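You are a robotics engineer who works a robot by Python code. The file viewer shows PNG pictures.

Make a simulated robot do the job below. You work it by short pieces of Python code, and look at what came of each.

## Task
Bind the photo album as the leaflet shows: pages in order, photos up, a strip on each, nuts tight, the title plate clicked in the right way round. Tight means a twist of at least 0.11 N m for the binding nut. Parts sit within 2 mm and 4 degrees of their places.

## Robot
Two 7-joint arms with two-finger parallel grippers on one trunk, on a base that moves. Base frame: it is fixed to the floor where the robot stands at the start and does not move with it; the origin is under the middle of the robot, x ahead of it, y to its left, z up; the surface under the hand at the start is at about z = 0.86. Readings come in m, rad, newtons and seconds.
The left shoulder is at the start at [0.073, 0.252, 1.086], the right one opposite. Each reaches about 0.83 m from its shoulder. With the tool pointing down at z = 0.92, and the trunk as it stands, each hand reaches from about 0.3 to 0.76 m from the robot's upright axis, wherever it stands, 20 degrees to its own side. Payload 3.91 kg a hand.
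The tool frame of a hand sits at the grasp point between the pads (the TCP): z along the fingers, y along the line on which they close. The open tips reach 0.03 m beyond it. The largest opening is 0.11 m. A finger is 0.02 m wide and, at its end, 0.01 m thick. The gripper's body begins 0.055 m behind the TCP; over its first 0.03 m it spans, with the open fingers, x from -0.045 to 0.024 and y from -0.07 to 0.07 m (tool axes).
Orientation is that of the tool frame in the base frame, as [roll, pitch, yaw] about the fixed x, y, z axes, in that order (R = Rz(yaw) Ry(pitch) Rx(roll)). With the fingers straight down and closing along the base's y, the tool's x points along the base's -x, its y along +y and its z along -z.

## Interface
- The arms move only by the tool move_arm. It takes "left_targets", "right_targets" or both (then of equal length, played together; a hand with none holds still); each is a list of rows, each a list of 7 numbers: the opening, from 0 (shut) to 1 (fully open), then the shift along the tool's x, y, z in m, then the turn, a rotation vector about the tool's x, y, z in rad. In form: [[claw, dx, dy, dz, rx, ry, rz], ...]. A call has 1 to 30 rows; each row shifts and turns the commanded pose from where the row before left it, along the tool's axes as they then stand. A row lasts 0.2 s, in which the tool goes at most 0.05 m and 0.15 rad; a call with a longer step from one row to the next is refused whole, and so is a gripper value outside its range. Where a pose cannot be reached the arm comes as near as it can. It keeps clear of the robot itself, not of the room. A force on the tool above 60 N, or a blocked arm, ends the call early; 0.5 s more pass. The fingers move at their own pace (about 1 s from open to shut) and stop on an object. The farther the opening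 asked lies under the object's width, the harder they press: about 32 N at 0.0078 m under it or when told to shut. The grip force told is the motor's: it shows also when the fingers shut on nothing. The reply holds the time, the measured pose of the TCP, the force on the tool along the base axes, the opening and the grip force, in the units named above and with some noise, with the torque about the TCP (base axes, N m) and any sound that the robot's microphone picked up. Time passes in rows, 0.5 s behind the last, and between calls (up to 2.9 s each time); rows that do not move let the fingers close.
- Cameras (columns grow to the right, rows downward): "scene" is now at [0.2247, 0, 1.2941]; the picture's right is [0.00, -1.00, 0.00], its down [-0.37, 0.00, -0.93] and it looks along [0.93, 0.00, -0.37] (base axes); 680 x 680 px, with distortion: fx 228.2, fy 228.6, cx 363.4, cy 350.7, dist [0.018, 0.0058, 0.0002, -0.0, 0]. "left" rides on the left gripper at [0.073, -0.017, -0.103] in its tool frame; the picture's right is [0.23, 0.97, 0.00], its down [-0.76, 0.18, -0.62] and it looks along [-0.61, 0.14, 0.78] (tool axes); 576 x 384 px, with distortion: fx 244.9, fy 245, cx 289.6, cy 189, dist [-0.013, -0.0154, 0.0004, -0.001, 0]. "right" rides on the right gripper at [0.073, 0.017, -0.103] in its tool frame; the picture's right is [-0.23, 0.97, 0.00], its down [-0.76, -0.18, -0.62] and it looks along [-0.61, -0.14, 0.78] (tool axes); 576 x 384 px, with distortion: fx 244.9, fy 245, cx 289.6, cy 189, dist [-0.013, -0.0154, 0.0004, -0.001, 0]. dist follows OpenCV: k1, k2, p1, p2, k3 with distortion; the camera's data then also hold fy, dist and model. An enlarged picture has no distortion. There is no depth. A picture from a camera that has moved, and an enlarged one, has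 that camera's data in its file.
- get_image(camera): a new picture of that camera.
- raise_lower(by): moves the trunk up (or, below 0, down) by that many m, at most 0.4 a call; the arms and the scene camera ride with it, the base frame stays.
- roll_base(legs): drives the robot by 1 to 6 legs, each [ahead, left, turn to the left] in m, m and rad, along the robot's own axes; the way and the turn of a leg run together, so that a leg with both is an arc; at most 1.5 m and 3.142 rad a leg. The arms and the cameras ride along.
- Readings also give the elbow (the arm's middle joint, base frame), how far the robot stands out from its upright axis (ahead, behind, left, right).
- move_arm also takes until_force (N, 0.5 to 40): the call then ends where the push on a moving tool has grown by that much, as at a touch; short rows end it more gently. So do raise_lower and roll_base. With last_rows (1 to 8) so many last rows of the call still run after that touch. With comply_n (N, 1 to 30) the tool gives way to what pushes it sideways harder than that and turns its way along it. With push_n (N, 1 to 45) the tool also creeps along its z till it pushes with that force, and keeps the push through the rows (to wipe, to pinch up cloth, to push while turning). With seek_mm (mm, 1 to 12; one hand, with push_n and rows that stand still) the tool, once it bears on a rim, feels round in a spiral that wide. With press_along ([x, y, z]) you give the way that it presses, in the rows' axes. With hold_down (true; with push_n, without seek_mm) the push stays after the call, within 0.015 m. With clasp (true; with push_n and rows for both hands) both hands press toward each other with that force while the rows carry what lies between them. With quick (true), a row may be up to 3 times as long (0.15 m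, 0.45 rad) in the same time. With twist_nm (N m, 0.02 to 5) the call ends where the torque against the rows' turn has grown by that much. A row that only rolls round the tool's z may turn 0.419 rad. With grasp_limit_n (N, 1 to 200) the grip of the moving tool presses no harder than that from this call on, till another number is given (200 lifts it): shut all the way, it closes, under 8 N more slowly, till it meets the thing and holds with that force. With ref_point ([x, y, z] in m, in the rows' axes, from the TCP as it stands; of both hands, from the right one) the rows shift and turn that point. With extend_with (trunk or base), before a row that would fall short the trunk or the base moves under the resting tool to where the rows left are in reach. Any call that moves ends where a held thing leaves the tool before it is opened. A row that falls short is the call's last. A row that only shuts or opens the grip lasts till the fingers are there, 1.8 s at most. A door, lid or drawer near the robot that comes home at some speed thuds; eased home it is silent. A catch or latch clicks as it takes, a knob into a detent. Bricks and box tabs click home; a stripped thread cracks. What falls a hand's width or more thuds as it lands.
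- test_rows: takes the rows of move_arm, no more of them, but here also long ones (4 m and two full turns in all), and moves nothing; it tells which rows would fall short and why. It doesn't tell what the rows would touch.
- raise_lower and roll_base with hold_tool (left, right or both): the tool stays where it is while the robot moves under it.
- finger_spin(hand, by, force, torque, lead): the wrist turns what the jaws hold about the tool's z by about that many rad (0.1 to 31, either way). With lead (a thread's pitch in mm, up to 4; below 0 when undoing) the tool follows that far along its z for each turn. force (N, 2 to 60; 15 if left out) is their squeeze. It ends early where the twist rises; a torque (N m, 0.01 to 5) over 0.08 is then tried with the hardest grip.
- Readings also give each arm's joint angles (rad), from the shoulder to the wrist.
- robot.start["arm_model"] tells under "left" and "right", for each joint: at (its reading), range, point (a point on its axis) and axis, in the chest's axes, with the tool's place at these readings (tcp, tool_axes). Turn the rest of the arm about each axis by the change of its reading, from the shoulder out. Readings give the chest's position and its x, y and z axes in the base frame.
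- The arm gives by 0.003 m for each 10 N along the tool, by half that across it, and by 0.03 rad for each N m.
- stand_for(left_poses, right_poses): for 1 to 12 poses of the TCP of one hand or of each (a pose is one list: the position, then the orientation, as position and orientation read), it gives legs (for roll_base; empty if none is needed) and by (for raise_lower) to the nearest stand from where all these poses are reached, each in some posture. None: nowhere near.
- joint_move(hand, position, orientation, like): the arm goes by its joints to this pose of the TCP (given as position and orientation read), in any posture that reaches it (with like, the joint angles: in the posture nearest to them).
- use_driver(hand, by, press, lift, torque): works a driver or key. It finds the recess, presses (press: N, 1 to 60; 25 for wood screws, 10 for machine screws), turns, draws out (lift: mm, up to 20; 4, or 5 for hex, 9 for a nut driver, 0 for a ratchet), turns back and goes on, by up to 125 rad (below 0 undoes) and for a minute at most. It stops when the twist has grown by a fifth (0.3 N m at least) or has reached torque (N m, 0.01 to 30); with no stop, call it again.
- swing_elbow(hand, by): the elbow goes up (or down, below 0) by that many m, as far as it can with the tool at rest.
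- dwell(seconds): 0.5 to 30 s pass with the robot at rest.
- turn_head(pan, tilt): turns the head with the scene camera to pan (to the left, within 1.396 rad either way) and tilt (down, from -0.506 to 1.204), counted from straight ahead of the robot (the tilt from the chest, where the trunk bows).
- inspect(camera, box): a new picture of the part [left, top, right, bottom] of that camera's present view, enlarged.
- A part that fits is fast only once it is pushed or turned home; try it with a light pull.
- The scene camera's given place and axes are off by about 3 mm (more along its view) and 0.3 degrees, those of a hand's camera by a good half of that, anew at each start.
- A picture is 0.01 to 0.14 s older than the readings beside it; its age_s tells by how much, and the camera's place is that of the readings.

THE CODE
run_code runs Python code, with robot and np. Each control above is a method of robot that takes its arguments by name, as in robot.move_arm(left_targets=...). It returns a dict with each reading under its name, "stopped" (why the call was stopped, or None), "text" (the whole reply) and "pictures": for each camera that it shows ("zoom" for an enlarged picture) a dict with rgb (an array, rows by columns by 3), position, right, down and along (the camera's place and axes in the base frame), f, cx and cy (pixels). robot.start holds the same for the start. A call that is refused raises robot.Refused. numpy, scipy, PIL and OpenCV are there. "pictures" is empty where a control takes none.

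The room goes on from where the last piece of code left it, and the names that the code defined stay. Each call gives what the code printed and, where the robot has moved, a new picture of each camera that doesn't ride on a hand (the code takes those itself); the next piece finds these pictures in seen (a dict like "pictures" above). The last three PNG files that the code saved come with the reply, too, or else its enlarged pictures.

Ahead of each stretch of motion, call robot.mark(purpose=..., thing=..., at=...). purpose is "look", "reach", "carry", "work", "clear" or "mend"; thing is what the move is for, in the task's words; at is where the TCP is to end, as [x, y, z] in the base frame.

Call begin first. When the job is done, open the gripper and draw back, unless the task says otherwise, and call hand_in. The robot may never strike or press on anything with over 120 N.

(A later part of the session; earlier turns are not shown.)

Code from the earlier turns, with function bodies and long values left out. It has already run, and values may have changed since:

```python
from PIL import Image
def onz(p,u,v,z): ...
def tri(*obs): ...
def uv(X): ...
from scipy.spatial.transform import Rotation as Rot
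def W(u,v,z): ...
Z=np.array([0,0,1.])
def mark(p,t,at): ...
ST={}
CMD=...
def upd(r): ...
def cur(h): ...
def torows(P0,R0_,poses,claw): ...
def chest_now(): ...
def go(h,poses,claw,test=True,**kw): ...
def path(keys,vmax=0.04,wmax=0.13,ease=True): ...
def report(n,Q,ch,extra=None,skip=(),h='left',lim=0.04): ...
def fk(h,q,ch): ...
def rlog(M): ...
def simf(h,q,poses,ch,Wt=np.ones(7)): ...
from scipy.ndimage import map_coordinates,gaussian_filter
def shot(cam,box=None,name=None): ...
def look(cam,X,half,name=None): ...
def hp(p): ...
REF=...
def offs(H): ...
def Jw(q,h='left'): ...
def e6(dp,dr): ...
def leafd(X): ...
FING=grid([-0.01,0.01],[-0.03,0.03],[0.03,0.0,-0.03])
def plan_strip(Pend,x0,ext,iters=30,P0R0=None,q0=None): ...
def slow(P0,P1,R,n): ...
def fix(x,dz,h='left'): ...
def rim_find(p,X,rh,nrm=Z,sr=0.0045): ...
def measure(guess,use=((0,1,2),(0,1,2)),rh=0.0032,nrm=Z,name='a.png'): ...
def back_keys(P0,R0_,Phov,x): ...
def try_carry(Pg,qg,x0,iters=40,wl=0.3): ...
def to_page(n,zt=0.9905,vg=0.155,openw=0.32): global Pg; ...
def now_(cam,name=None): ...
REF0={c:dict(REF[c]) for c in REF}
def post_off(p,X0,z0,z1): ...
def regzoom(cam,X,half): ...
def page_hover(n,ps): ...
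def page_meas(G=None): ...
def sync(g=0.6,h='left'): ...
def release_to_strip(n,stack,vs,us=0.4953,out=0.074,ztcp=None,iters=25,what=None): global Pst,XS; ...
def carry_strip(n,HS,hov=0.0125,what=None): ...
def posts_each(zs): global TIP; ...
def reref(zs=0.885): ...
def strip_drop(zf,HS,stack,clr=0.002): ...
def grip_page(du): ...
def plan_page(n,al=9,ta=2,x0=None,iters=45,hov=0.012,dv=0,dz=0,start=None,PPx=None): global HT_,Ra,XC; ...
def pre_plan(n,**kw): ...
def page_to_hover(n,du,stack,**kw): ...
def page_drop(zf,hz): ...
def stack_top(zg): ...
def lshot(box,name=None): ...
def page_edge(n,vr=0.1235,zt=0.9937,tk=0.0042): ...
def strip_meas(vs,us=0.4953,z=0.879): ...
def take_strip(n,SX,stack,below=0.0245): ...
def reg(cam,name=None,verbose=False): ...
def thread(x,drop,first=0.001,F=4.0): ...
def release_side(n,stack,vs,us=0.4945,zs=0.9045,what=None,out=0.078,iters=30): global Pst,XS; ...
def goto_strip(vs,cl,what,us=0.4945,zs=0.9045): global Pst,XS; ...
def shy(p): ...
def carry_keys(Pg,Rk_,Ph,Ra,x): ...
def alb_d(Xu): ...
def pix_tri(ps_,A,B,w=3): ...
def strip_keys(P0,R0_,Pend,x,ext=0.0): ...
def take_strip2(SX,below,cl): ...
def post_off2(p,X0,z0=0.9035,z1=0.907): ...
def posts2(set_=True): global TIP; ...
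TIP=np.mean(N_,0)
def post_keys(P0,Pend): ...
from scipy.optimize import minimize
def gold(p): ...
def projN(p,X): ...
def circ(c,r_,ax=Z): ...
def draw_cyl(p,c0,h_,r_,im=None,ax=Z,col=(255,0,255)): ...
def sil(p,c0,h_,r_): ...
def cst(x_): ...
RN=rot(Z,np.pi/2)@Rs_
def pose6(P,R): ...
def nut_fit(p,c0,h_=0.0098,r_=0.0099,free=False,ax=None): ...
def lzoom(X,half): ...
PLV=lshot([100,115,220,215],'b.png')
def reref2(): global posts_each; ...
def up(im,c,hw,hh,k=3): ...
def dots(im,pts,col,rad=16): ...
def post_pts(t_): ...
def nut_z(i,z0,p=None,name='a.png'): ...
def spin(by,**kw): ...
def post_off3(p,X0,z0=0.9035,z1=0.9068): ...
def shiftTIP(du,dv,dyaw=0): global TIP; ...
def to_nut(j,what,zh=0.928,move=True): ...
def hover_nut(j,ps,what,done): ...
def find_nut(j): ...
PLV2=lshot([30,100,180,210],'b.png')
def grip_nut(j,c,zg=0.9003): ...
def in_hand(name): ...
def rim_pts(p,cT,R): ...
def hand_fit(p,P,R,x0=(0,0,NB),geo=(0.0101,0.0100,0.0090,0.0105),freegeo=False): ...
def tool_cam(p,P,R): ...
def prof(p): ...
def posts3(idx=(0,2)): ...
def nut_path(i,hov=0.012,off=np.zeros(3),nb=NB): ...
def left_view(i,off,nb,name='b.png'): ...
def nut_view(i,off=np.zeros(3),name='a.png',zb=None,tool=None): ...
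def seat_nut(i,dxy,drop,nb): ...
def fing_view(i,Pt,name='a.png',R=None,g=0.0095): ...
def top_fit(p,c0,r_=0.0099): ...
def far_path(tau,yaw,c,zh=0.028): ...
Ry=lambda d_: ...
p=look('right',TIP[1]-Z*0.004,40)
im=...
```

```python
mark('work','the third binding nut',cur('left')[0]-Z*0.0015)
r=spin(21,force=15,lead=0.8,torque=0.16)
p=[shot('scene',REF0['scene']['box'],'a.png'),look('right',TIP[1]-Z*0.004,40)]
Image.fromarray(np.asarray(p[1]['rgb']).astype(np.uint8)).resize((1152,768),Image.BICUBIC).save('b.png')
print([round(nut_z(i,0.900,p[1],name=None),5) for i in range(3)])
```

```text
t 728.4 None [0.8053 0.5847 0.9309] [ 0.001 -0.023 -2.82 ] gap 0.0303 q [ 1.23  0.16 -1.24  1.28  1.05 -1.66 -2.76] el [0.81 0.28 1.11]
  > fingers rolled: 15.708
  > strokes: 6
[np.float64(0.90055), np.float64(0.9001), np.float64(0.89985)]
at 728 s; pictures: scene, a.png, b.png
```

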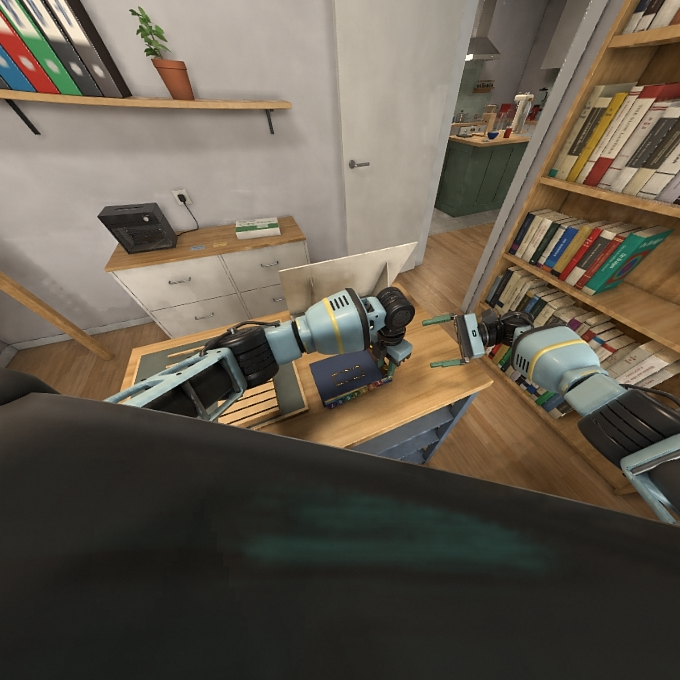

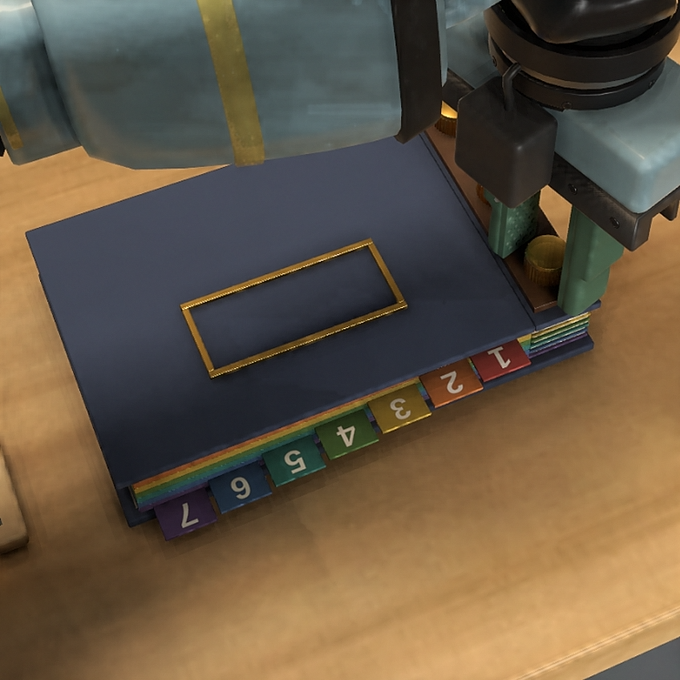

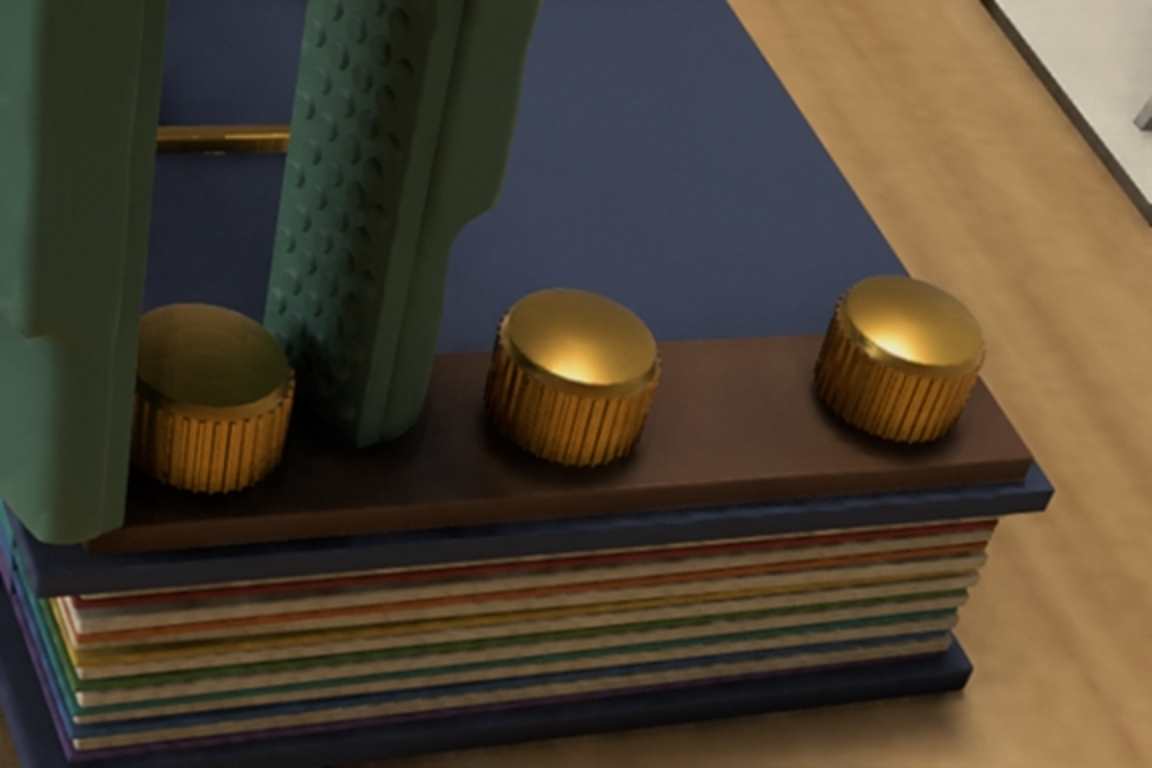

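```python
print(r['text'])
CMD['left']=cur('left');in_hand('a.png')
p=look('right',TIP[0]-Z*0.004,32);Image.fromarray(np.asarray(p['rgb']).astype(np.uint8)).resize((1152,768),Image.BICUBIC).save('b.png')
look('scene',TIP[0]-Z*0.004,12,'c.png');
```

```text
t: 728.4
left_position: [0.9323, 0.3482, 0.9309]
left_orientation: [-3.14, 0.016, 1.622]
left_wrist_force: [0.3, -0.4, -0.6]
left_mean force: [-0.11, 0.06, -0.12]
left_torque: [0.0, 0.0, 0.03]
left_finger_gap: 0.0303
left_grasp_force: 0.0
left_joint angles: [1.227, 0.161, -1.244, 1.276, 1.052, -1.658, -2.761]
left_elbow: [0.8574, 0.0503, 1.1089]
right_position: [0.9932, 0.4785, 0.9778]
right_orientation: [2.13, -1.049, -1.188]
right_wrist_force: [0.5, -0.5, -0.2]
right_mean force: [0.26, -0.22, 0.06]
right_torque: [-0.01, -0.03, 0.0]
right_finger_gap: 0.1101
right_grasp_force: 0.0
right_joint angles: [1.185, 0.337, -1.114, 0.679, -0.756, 1.424, -2.211]
right_elbow: [1.3428, 0.4323, 1.1096]
trunk travel left (down, up): [-0.511, 0.003]
robot x, y, heading: [1.2711, -0.0063, 2.256]
stands out: [0.632, 0.28, 0.352, 0.41]
chest position: [1.2755, -0.0196, 1.2607]
chest axes: [[-0.6298, 0.7653, -0.133], [-0.7721, -0.6355, 0.0], [-0.0845, 0.1027, 0.9911]]
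head pan, tilt: [0.201, 0.85]
fingers rolled: 15.708
strokes: 6
at 728 s; pictures: a.png, b.png, c.png
```

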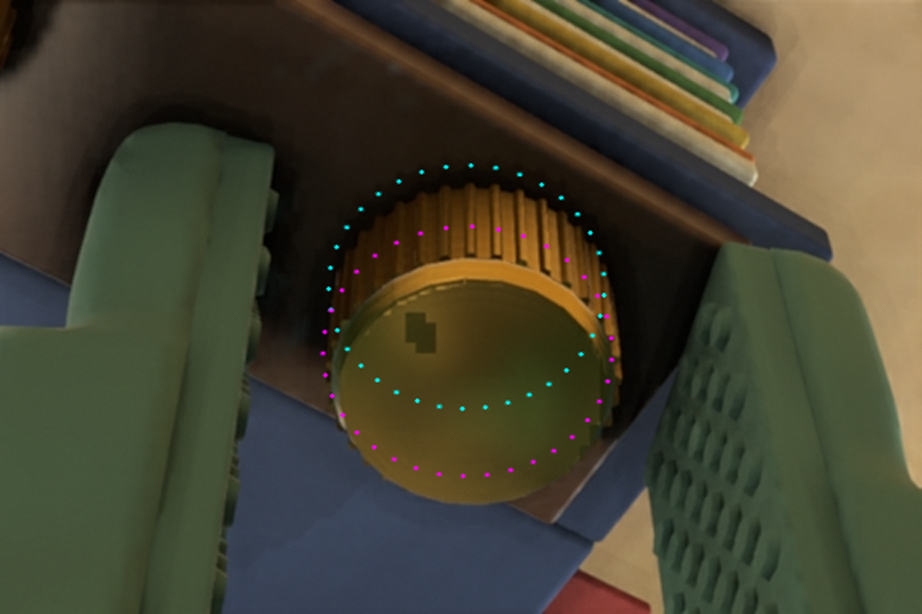

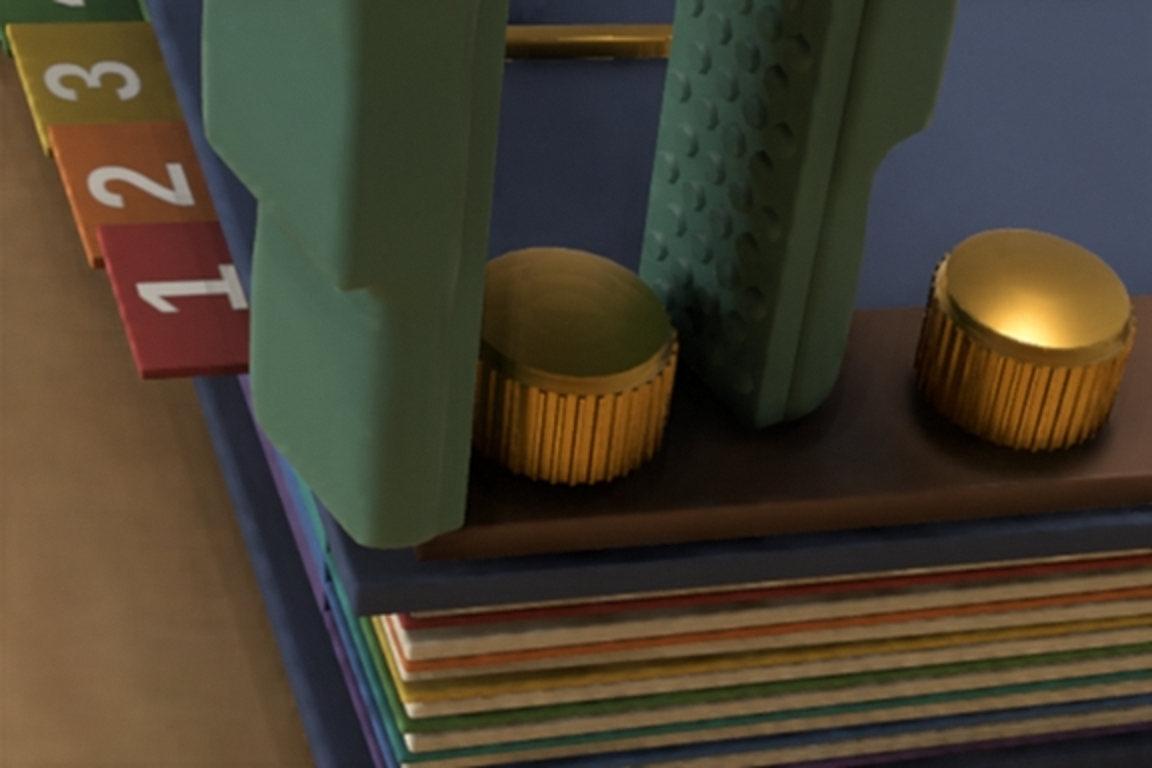

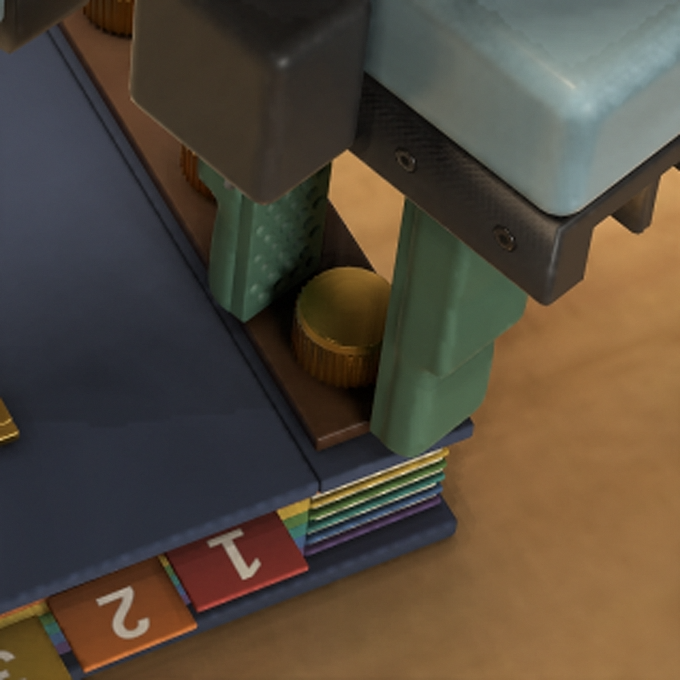

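```python
PS=[REF['scene']['p'],REF['right']['p']]
def gmag(p,s=0.8):
    im=np.log(gaussian_filter(np.asarray(p['rgb']).astype(float),(s,s,0))+20);return np.sqrt(np.linalg.norm(np.hypot(np.gradient(im,axis=0),np.gradient(im,axis=1)),axis=2))
vis=[]
for p in PS:
    c=projN(p,TIP[1]-Z*0.008);hw,hh=(110,130) if p is PS[0] else (175,70)
    im,f_=up(np.asarray(p['rgb']).astype(np.uint8),c,hw,hh,4);vis.append((im,c,hw,hh))
Image.fromarray(vis[0][0]).save('a.png');Image.fromarray(vis[1][0]).save('b.png');print([(v[1],v[2],v[3]) for v in vis],uv(np.array(PS[1]['position'])))
import glob,os;print(len(glob.glob('*.png')),sorted(glob.glob('*.png'))[:60])
```

```text
[(array([494.7237, 193.4887]), 110, 130), (array([333.162 , 236.1232]), 175, 70)] [0.8776 0.795  1.0778]
5 ['a.png', 'b.png', 'c.png', 'left.png', 'right.png']
at 728 s; pictures: a.png, b.png
```

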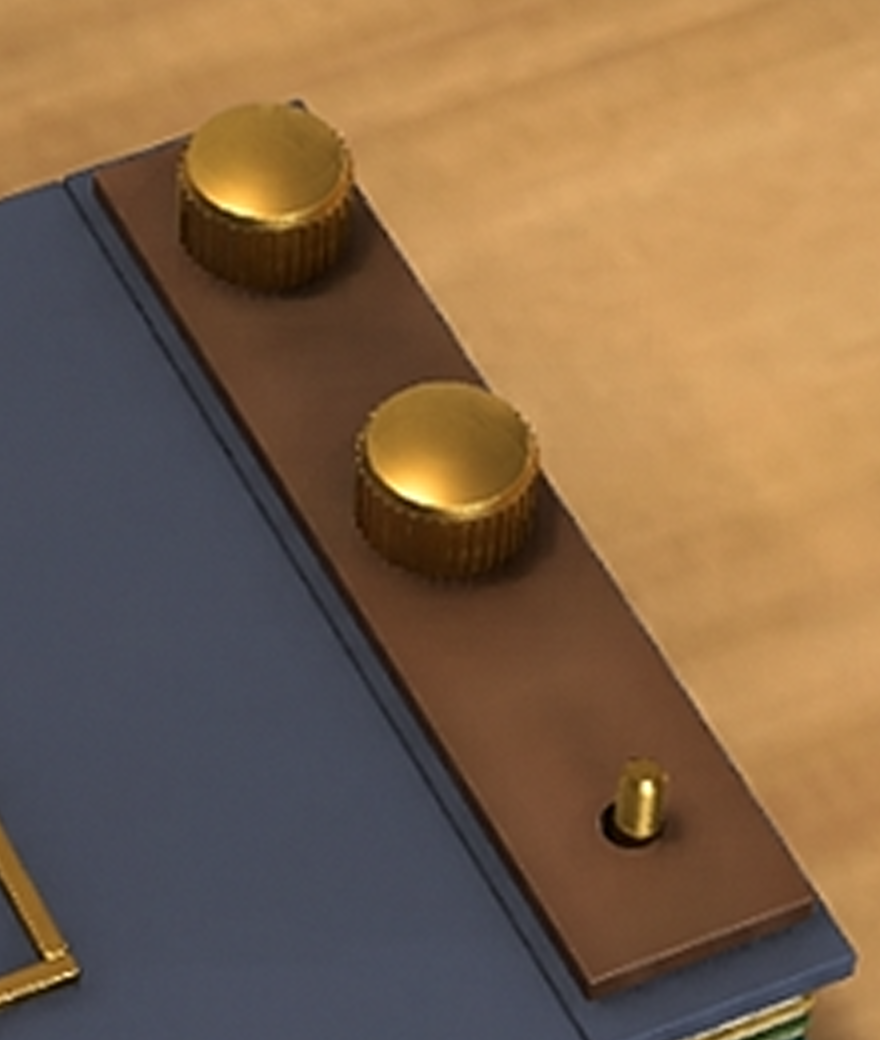

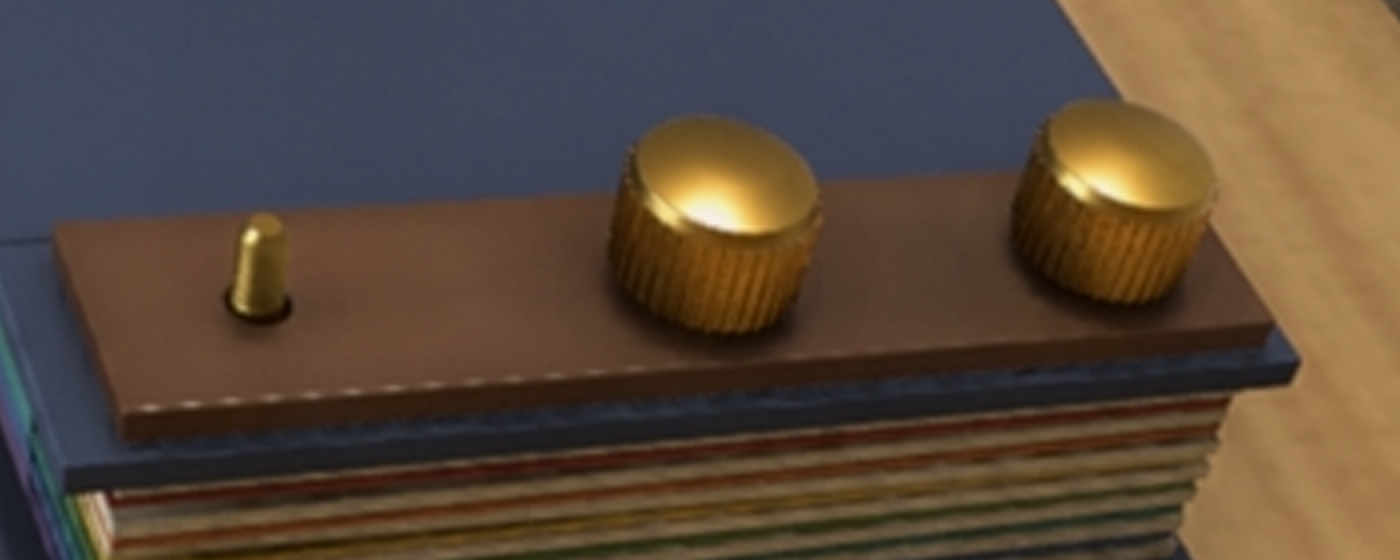

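```python
def unup(k,pt):
    _,c,hw,hh=vis[k];return (np.array(pt,float)-[hw*4,hh*4])/4+c
pairs={'strip +u+v':((811,899),(123,408)),'strip +u-v':((591,982),(55,226)),'hole':((631,824),(258,304)),'post top':((644,768),(263,222)),'cover +u+v':((855,953),(63,465)),'strip +u+v bottom':((809,917),(127,440))}
for k_,(A_,B_) in pairs.items():
    X_,e_=tri((PS[0],*unup(0,A_)),(PS[1],*unup(1,B_)))[:2];print(k_,uv(X_).round(4),np.round(e_,4))
G=[gmag(p) for p in PS]
for i in(1,2):
    def arcs(x_):
        c=TIP[i]*[1,1,0]+W(x_[0]/1000,x_[1]/1000,0);out=[]
        for p in PS:
            o=np.array(p['position']);d=(o-c)*[1,1,0];d/=np.linalg.norm(d);e=np.cross(Z,d);arc=lambda an,r_,z_:c+Z*z_+r_*(np.cos(an)[:,None]*d+np.sin(an)[:,None]*e)
            zb=0.9+x_[2]/1000;sd=[c+sg*e*0.0101+Z*(zb+h_) for sg in(-1,1) for h_ in np.linspace(0.001,0.009,10)]
            out.append(projN(p,np.vstack([arc(np.linspace(-1.3,1.3,30),0.0101,zb),np.array(sd)])))
        return out
    sc=lambda x_:-sum(map_coordinates(g_,[w_[:,1],w_[:,0]],order=1).mean() for g_,w_ in zip(G,arcs(x_)))
    bst=min((minimize(sc,[a_,b_,z_],method='Nelder-Mead',options=dict(initial_simplex=np.array([a_,b_,z_])+np.vstack([np.zeros(3),np.eye(3)*0.4]))) for a_ in(-0.5,0.5) for b_ in(-0.5,0.5) for z_ in(-1,0,1)),key=lambda t_:t_.fun);print(i,bst.x.round(2),round(bst.fun,3))
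    for k_ in(0,1): dots(vis[k_][0],(arcs(bst.x)[k_]-vis[k_][1])*4+[vis[k_][2]*4,vis[k_][3]*4],(0,255,255),20)
Image.fromarray(vis[1][0]).save('b.png')
```

```text
strip +u+v [0.8198 0.5972 0.8997] [0. 0.]
strip +u-v [0.8199 0.5713 0.8994] [0.0001 0.0001]
hole [0.8037 0.5843 0.8997] [0.0001 0.0001]
post top [0.8041 0.5849 0.9096] [0.0002 0.0002]
cover +u+v [0.8257 0.5998 0.8959] [0.0001 0.0001]
strip +u+v bottom [0.8195 0.5975 0.896 ] [0.0001 0.0001]
1 [0.14 0.37 1.39] -0.887
2 [ 0.37  0.98 -0.16] -0.937
at 728 s; pictures: b.png
```

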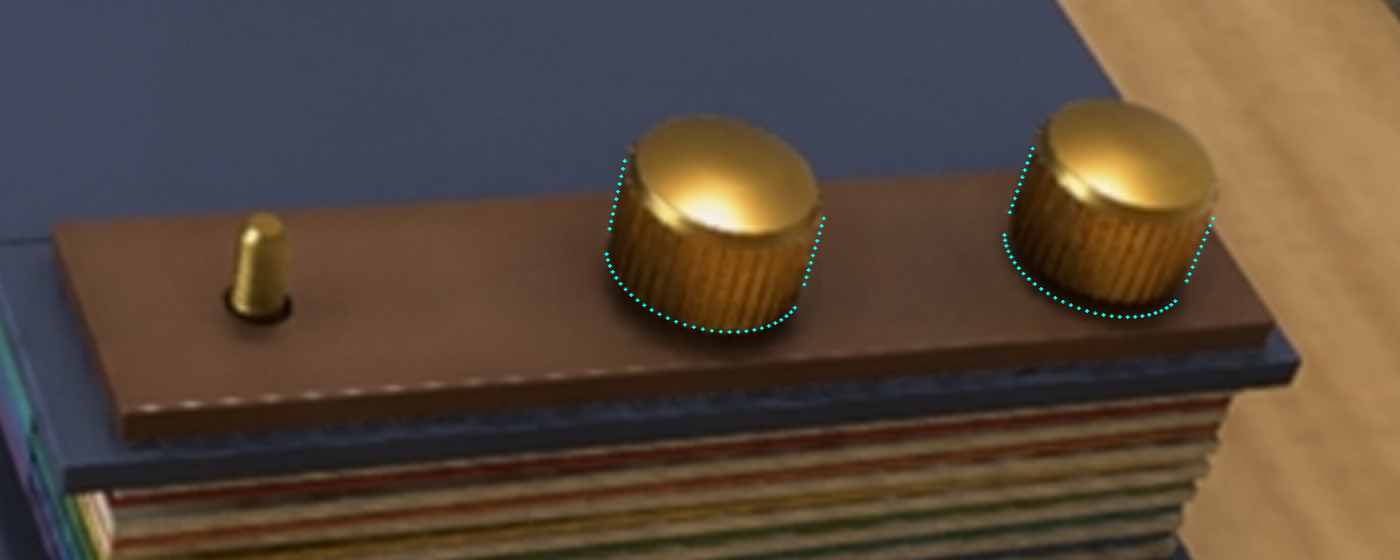

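```python
P,R=cur('left');CMD['left']=(P,R);piv=P+R[:,2]*0.025
ax_=np.cross(R[:,2],-Z);Rl=Rot.from_rotvec(ax_).as_matrix();P1=piv+Rl@(P-piv)+Z*0.0025
mark('work','the third binding nut',P1)
r=go('left',[(P1,Rl@R)],0.275);in_hand('c.png')
r=spin(5.0,force=32,lead=0.05,torque=0.16)
p=[shot('scene',REF0['scene']['box'],'a.png'),look('right',TIP[1]-Z*0.004,40)]
Image.fromarray(np.asarray(p[1]['rgb']).astype(np.uint8)).resize((1152,768),Image.BICUBIC).save('b.png')
print([round(nut_z(i,0.900,p[1],name=None),5) for i in range(3)])
```

```text
left at [0.8046 0.5842 0.9336] err mm [-0.8 -0.1  0.2] rot [ 0.0068 -0.0015  0.    ] gap 0.0303 grip 0.1 F [-0.3  0.3  0.9] q [ 1.22  0.18 -1.24  1.3   1.05 -1.65 -2.75] el [0.81 0.28 1.11]
t 746.3 the twist at the wrist rose to the torque asked for [0.8068 0.5838 0.9335] [0.004 0.003 0.071] gap 0.0304 q [ 0.95  0.   -0.77  1.31  0.56 -1.9  -0.1 ] el [0.88 0.29 1.05]
  > fingers rolled: 0.017
  > strokes: 2
  > stopped: the twist at the wrist rose to the torque asked for
[np.float64(0.90045), np.float64(0.9), np.float64(0.89945)]
at 746 s; pictures: scene, c.png, a.png, b.png
```

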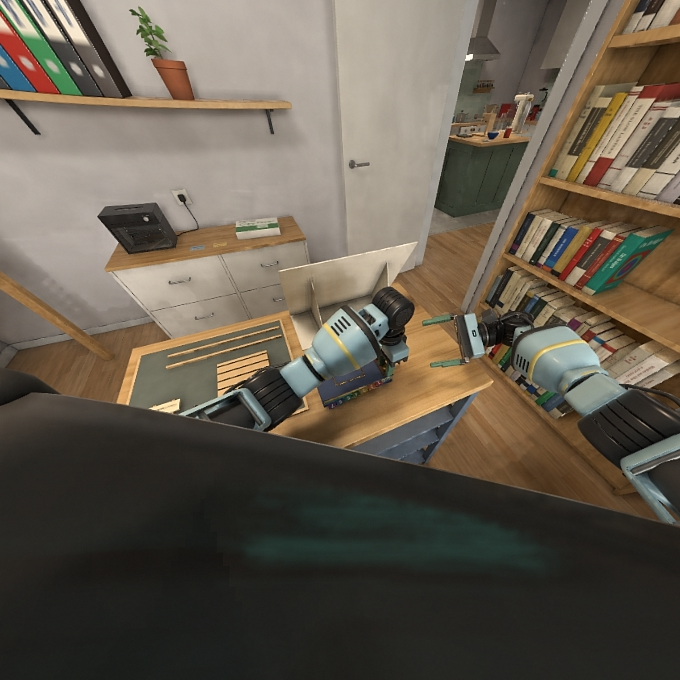

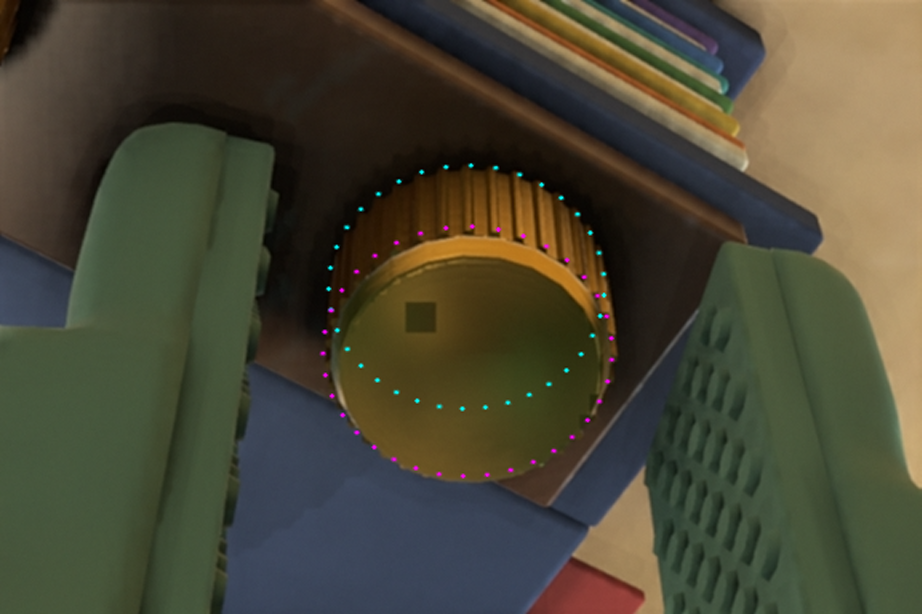

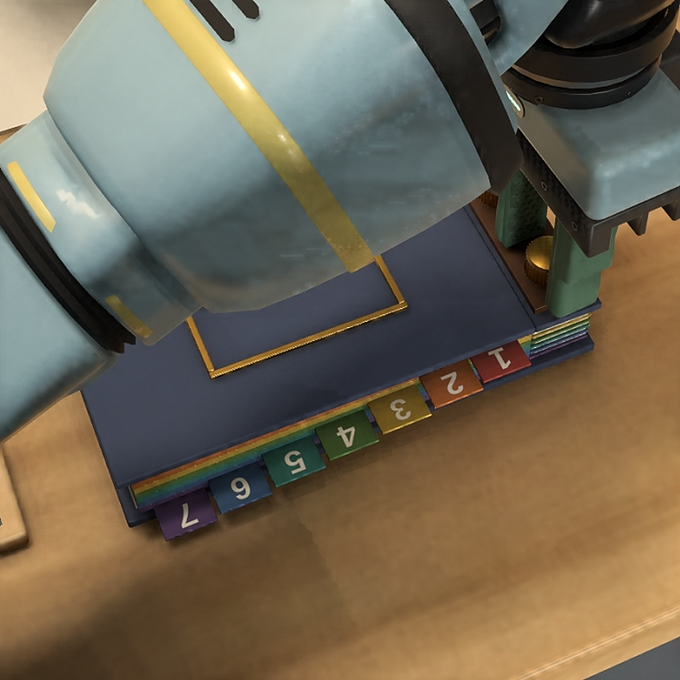

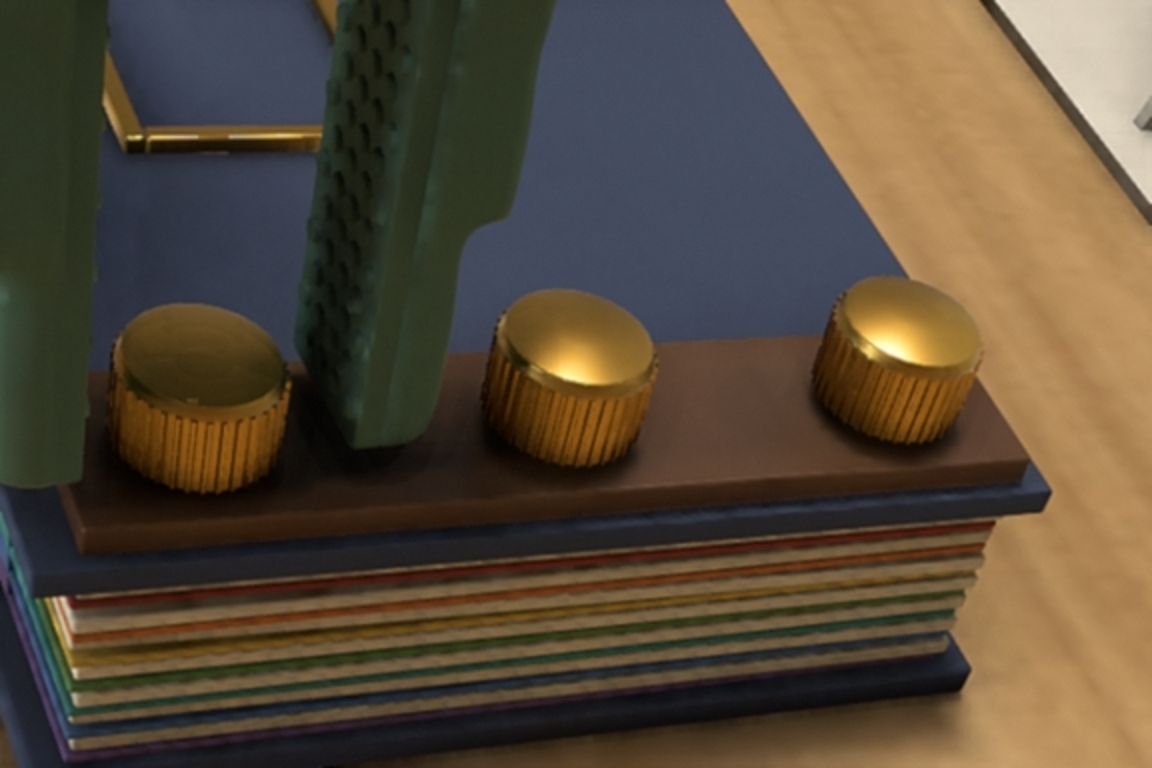

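```python
P,R=cur('left');CMD['left']=(P,R)
mark('work','the third binding nut',P)
r=upd(robot.move_arm(left_targets=[[0,0,0,0,0,0,0]]));print('shut',r['left_torque'],r['left_wrist_force'],r['left_finger_gap'],r['left_grasp_force']);R0_=cur('left')[1]
A0=lzoom(P+R[:,2]*0.027,36)
r=upd(robot.move_arm(left_targets=[[0,0,0,0,0,0,0.012]]*12,twist_nm=0.16));print(r['stopped'],r['left_torque'],r['left_wrist_force'],'rolled',uv(rlog(cur('left')[1]@R0_.T)).round(3))
print([l for l in r['text'].split('\n') if not l.startswith(('left_','right_','chest','head pan','robot x','stands','trunk'))])
A1=lzoom(P+R[:,2]*0.027,36);Image.fromarray(np.hstack([np.asarray(p_['rgb']) for p_ in(A0,A1)]).astype(np.uint8)).save('a.png')
```

```text
shut [0.03, -0.01, 0.03] [0.8, -1.1, 0.1] 0.0186 32.3
stopped in row 3 (left hand): the torque grew by the amount asked; the commanded pose is now the measured one [0.03, -0.03, 0.01] [-0.3, -0.3, 0.0] rolled [-0.001 -0.002 -0.023]
['t: 748.1', "left joints allow a turn about the tool's z of: [3.142, -1.92]", 'stopped in row 3 (left hand): the torque grew by the amount asked; the commanded pose is now the measured one']
at 748 s; pictures: scene, a.png
```

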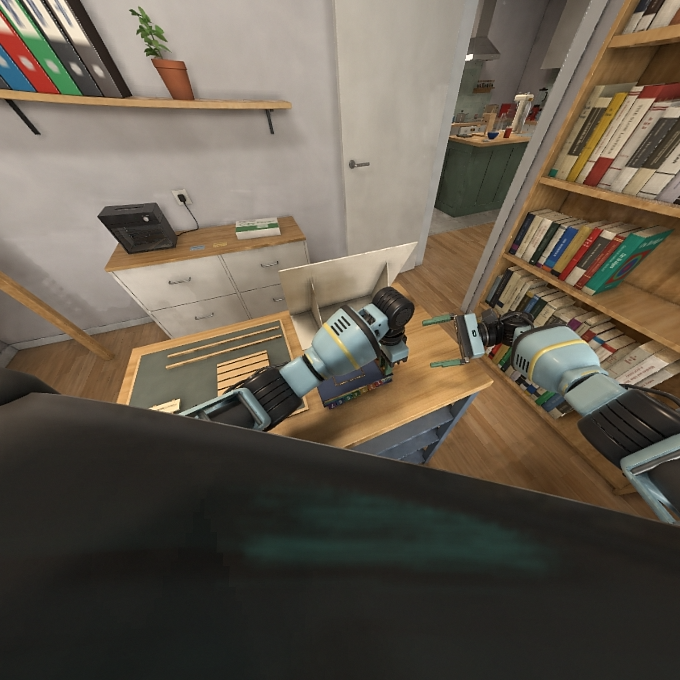

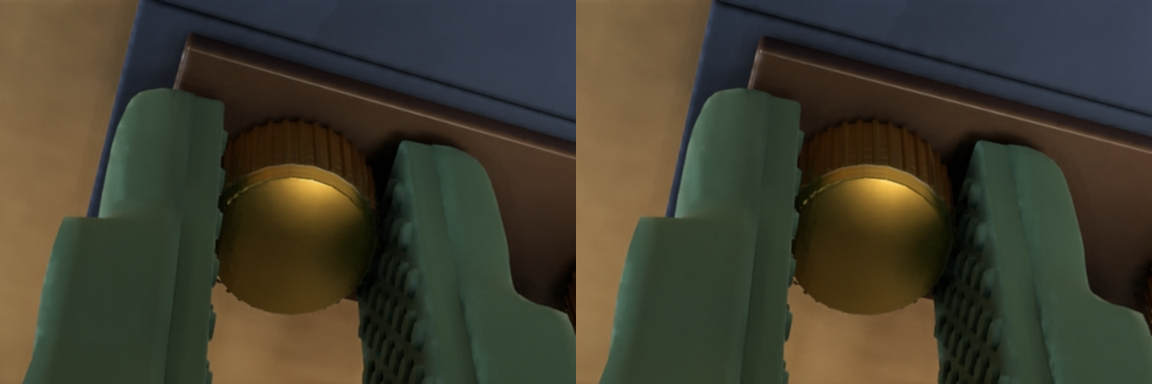

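```python
sp=shot('scene',[140,385,195,425],'c.png')
for k_,(A_,B_) in {'-u-v top':((252,72),(150,58)),'-u-v bottom':((266,60),(170,43))}.items():
    X_,e_=tri((PLV,*A_),(PLV2,*B_))[:2];print(k_,uv(X_).round(4),np.round(e_,4))
for z_ in(0.878,0.880,0.882,0.884):
    print(z_,[uv(onz(PLV,*c_,z_))[:2].round(4).tolist() for c_ in((58,38),(252,72))],[uv(onz(PLV2,*c_,z_))[:2].round(4).tolist() for c_ in((150,58),(264,366),(121,347))])
Image.fromarray(np.hstack([np.asarray(p_['rgb']) for p_ in(PLV,PLV2)]).astype(np.uint8)).resize((1728,576),Image.BICUBIC).save('a.png')
p=look('right',W(0.778,0.48,0.898),34);Image.fromarray(np.asarray(p['rgb']).astype(np.uint8)).resize((1152,768),Image.BICUBIC).save('b.png')
```

```text
-u-v top [ 0.6582 -0.0345  0.8832] [0.0002 0.0002]
-u-v bottom [ 0.6576 -0.0352  0.8787] [0.0003 0.0003]
0.878 [[0.6924, -0.0307], [0.6607, -0.0316]] [[0.6627, -0.0311], [0.6625, 0.0498], [0.6948, 0.0507]]
0.88 [[0.6909, -0.0319], [0.6597, -0.0328]] [[0.661, -0.0323], [0.6608, 0.0476], [0.6927, 0.0484]]
0.882 [[0.6895, -0.0331], [0.6587, -0.034]] [[0.6593, -0.0335], [0.6591, 0.0453], [0.6906, 0.0462]]
0.884 [[0.6881, -0.0344], [0.6577, -0.0352]] [[0.6576, -0.0347], [0.6574, 0.0431], [0.6884, 0.0439]]
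at 748 s; pictures: c.png, a.png, b.png
```

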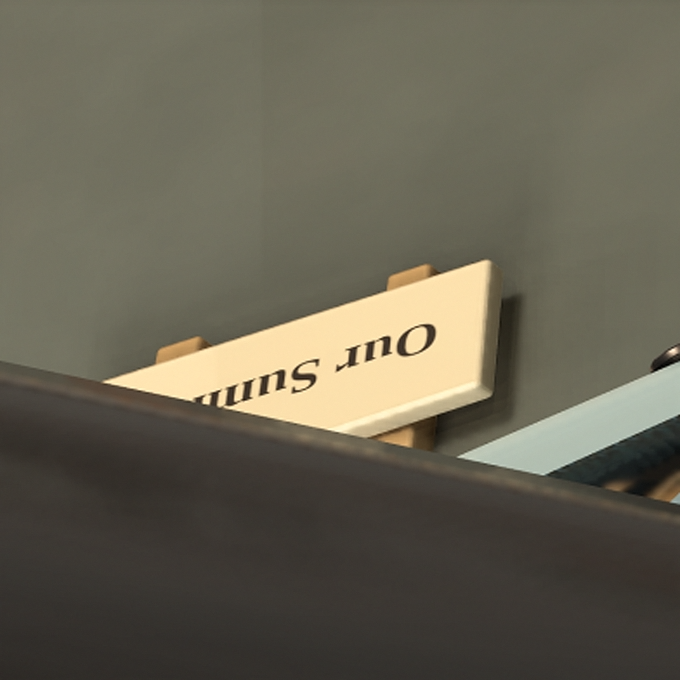

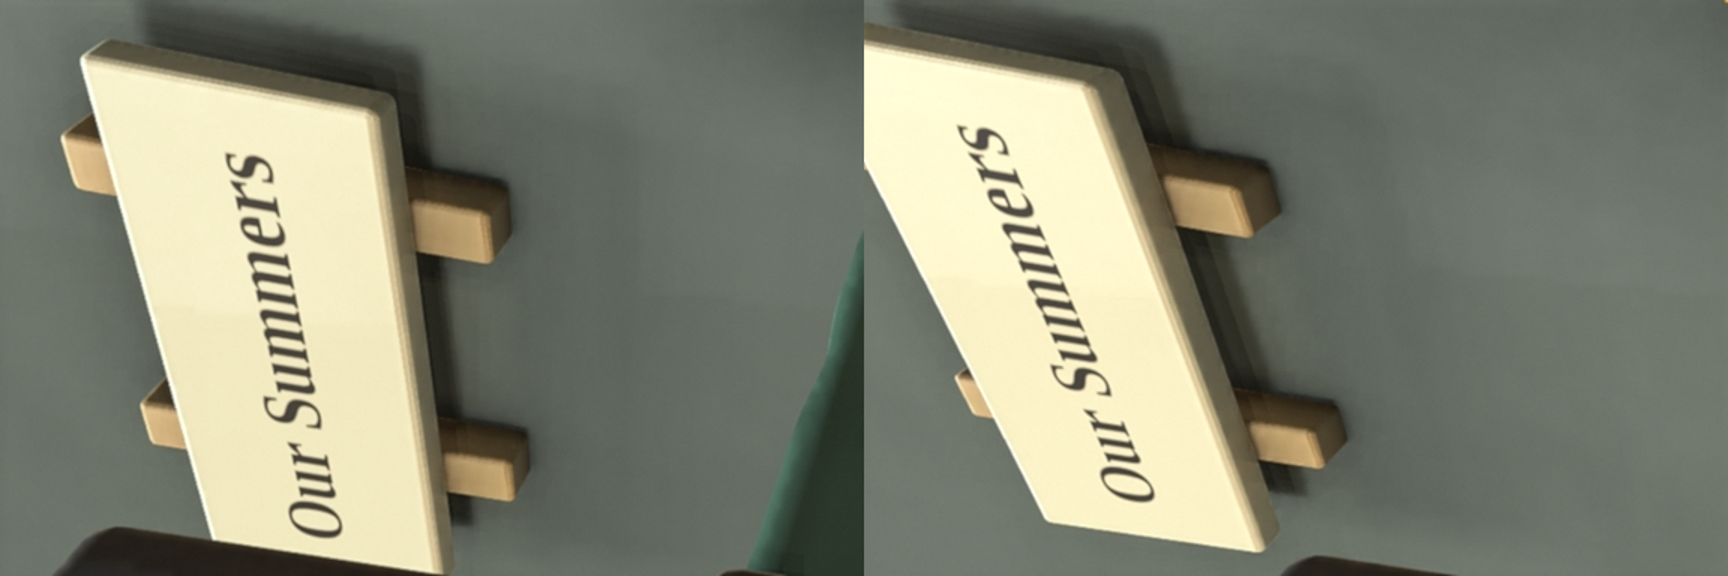

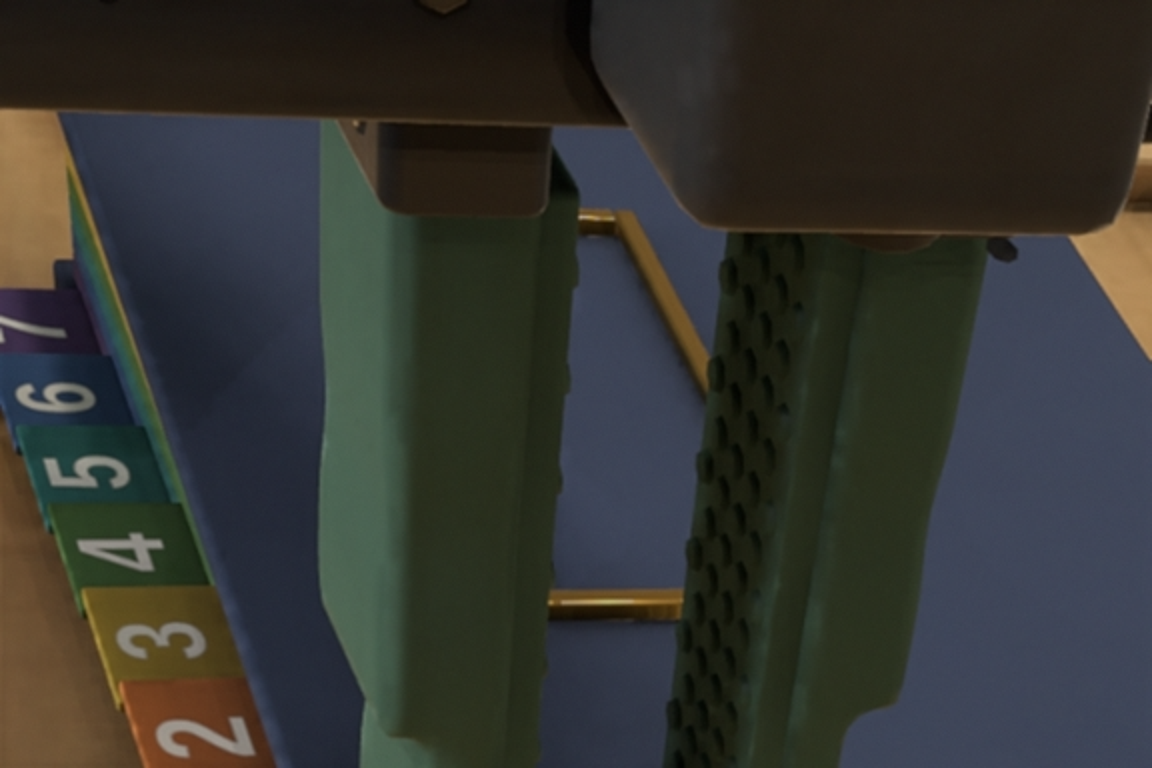

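```python
P,R=cur('left');CMD['left']=(P,R);PLC=W(0.674,0.0055,0.8825);Ph=PLC+Z*0.052
k=[(P,R),(P+Z*0.032,R),(W(0.77,0.46,0.975),RN),(W(0.685,0.10,0.968),RN),(Ph,RN)]
ps=path(k);ch=chest_now();Q,E=simf('left',np.array(ST['left_joint angles']),ps+[(Ph-Z*0.026,RN)],ch);report('',Q[2:],ch,FING,lim=0.045);print(E,Q[:,5].round(2),[uv(fk('left',q,ch)[2][3]).round(2).tolist() for q in Q[::3]])
print(robot.test_rows(left_targets=torows(P,R,ps+[(Ph-Z*0.026,RN)],0.4))['text'],[uv(p_).round(3).tolist() for p_,_ in ps])
```

```text
16 q [ 0.01  1.78 -0.62  1.79  1.65 -0.81 -0.83] el [ 0.86 -0.12  1.31] dq 0.46 min|j6| 0.81 {'held-table': 0.019, 'held-posts': 0.036}
0.00039224488453712376 [-1.96 -2.01 -2.   -2.01 -2.   -2.   -1.98 -1.95 -1.9  -1.84 -1.76 -1.65 -1.49 -1.02 -0.93 -0.84 -0.81 -0.81] [[0.87, 0.3, 1.05], [0.82, 0.19, 1.05], [0.81, 0.08, 1.06], [0.83, -0.03, 1.09], [0.86, -0.12, 1.19], [0.86, -0.12, 1.33]]
every row is in reach [[0.807, 0.584, 0.957], [0.798, 0.555, 0.972], [0.786, 0.517, 0.974], [0.775, 0.479, 0.975], [0.765, 0.441, 0.975], [0.754, 0.403, 0.975], [0.744, 0.364, 0.975], [0.734, 0.326, 0.974], [0.724, 0.288, 0.974], [0.715, 0.249, 0.973], [0.706, 0.211, 0.972], [0.697, 0.172, 0.971], [0.69, 0.133, 0.969], [0.684, 0.094, 0.967], [0.679, 0.056, 0.957], [0.675, 0.02, 0.941], [0.674, 0.005, 0.934]]
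at 748 s; pictures: scene
```

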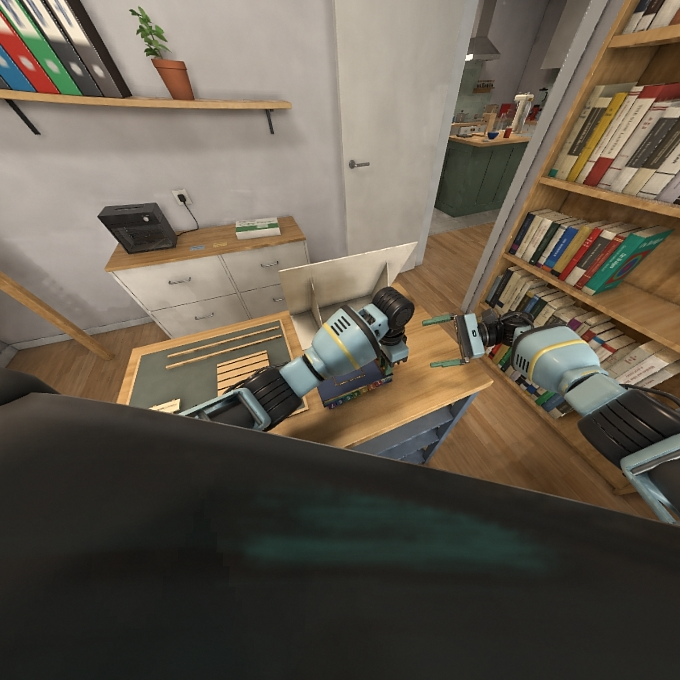

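```python
k=[(P,R),(P+Z*0.032,R),(W(0.765,0.46,0.975),RN),(W(0.678,0.06,0.968),RN),(Ph,RN)]
ps=path(k,vmax=0.035)
mark('clear','the third binding nut',ps[1][0]);go('left',[(P,R)]+ps[:2],0.29)
mark('reach','the title plate',PLC+Z*0.027);go('left',ps[2:],0.40)
sync(0.7);PV=lshot([200,50,380,220],'a.png')
reref2();FR=[regzoom('scene',W(0.778,0.48,0.898),22),regzoom('right',W(0.778,0.48,0.898),34)]
Image.fromarray(np.asarray(FR[0]['rgb']).astype(np.uint8)).resize((1360,1360),Image.BICUBIC).crop((0,300,1360,1060)).save('b.png');Image.fromarray(np.asarray(FR[1]['rgb']).astype(np.uint8)).resize((1152,768),Image.BICUBIC).save('c.png')
```

```text
left at [0.799  0.5658 0.9718] err mm [-0.8  1.4  1. ] rot [0.0009 0.0012 0.0047] gap 0.0324 grip 0.0 F [-0.9  0.3 -1. ] q [ 1.02  0.09 -0.81  1.41  0.7  -1.97 -0.06] el [0.85 0.27 1.06]
left at [0.6731 0.0047 0.9372] err mm [-0.9 -0.8  2.7] rot [ 0.002  -0.0006 -0.0007] gap 0.0433 grip 0.1 F [ 0.3 -0.1 -0.7] q [ 0.6   1.75 -1.04  1.83  1.6  -0.99 -0.83] el [ 0.89 -0.15  1.29]
at 753 s; pictures: scene, a.png, b.png, c.png
```

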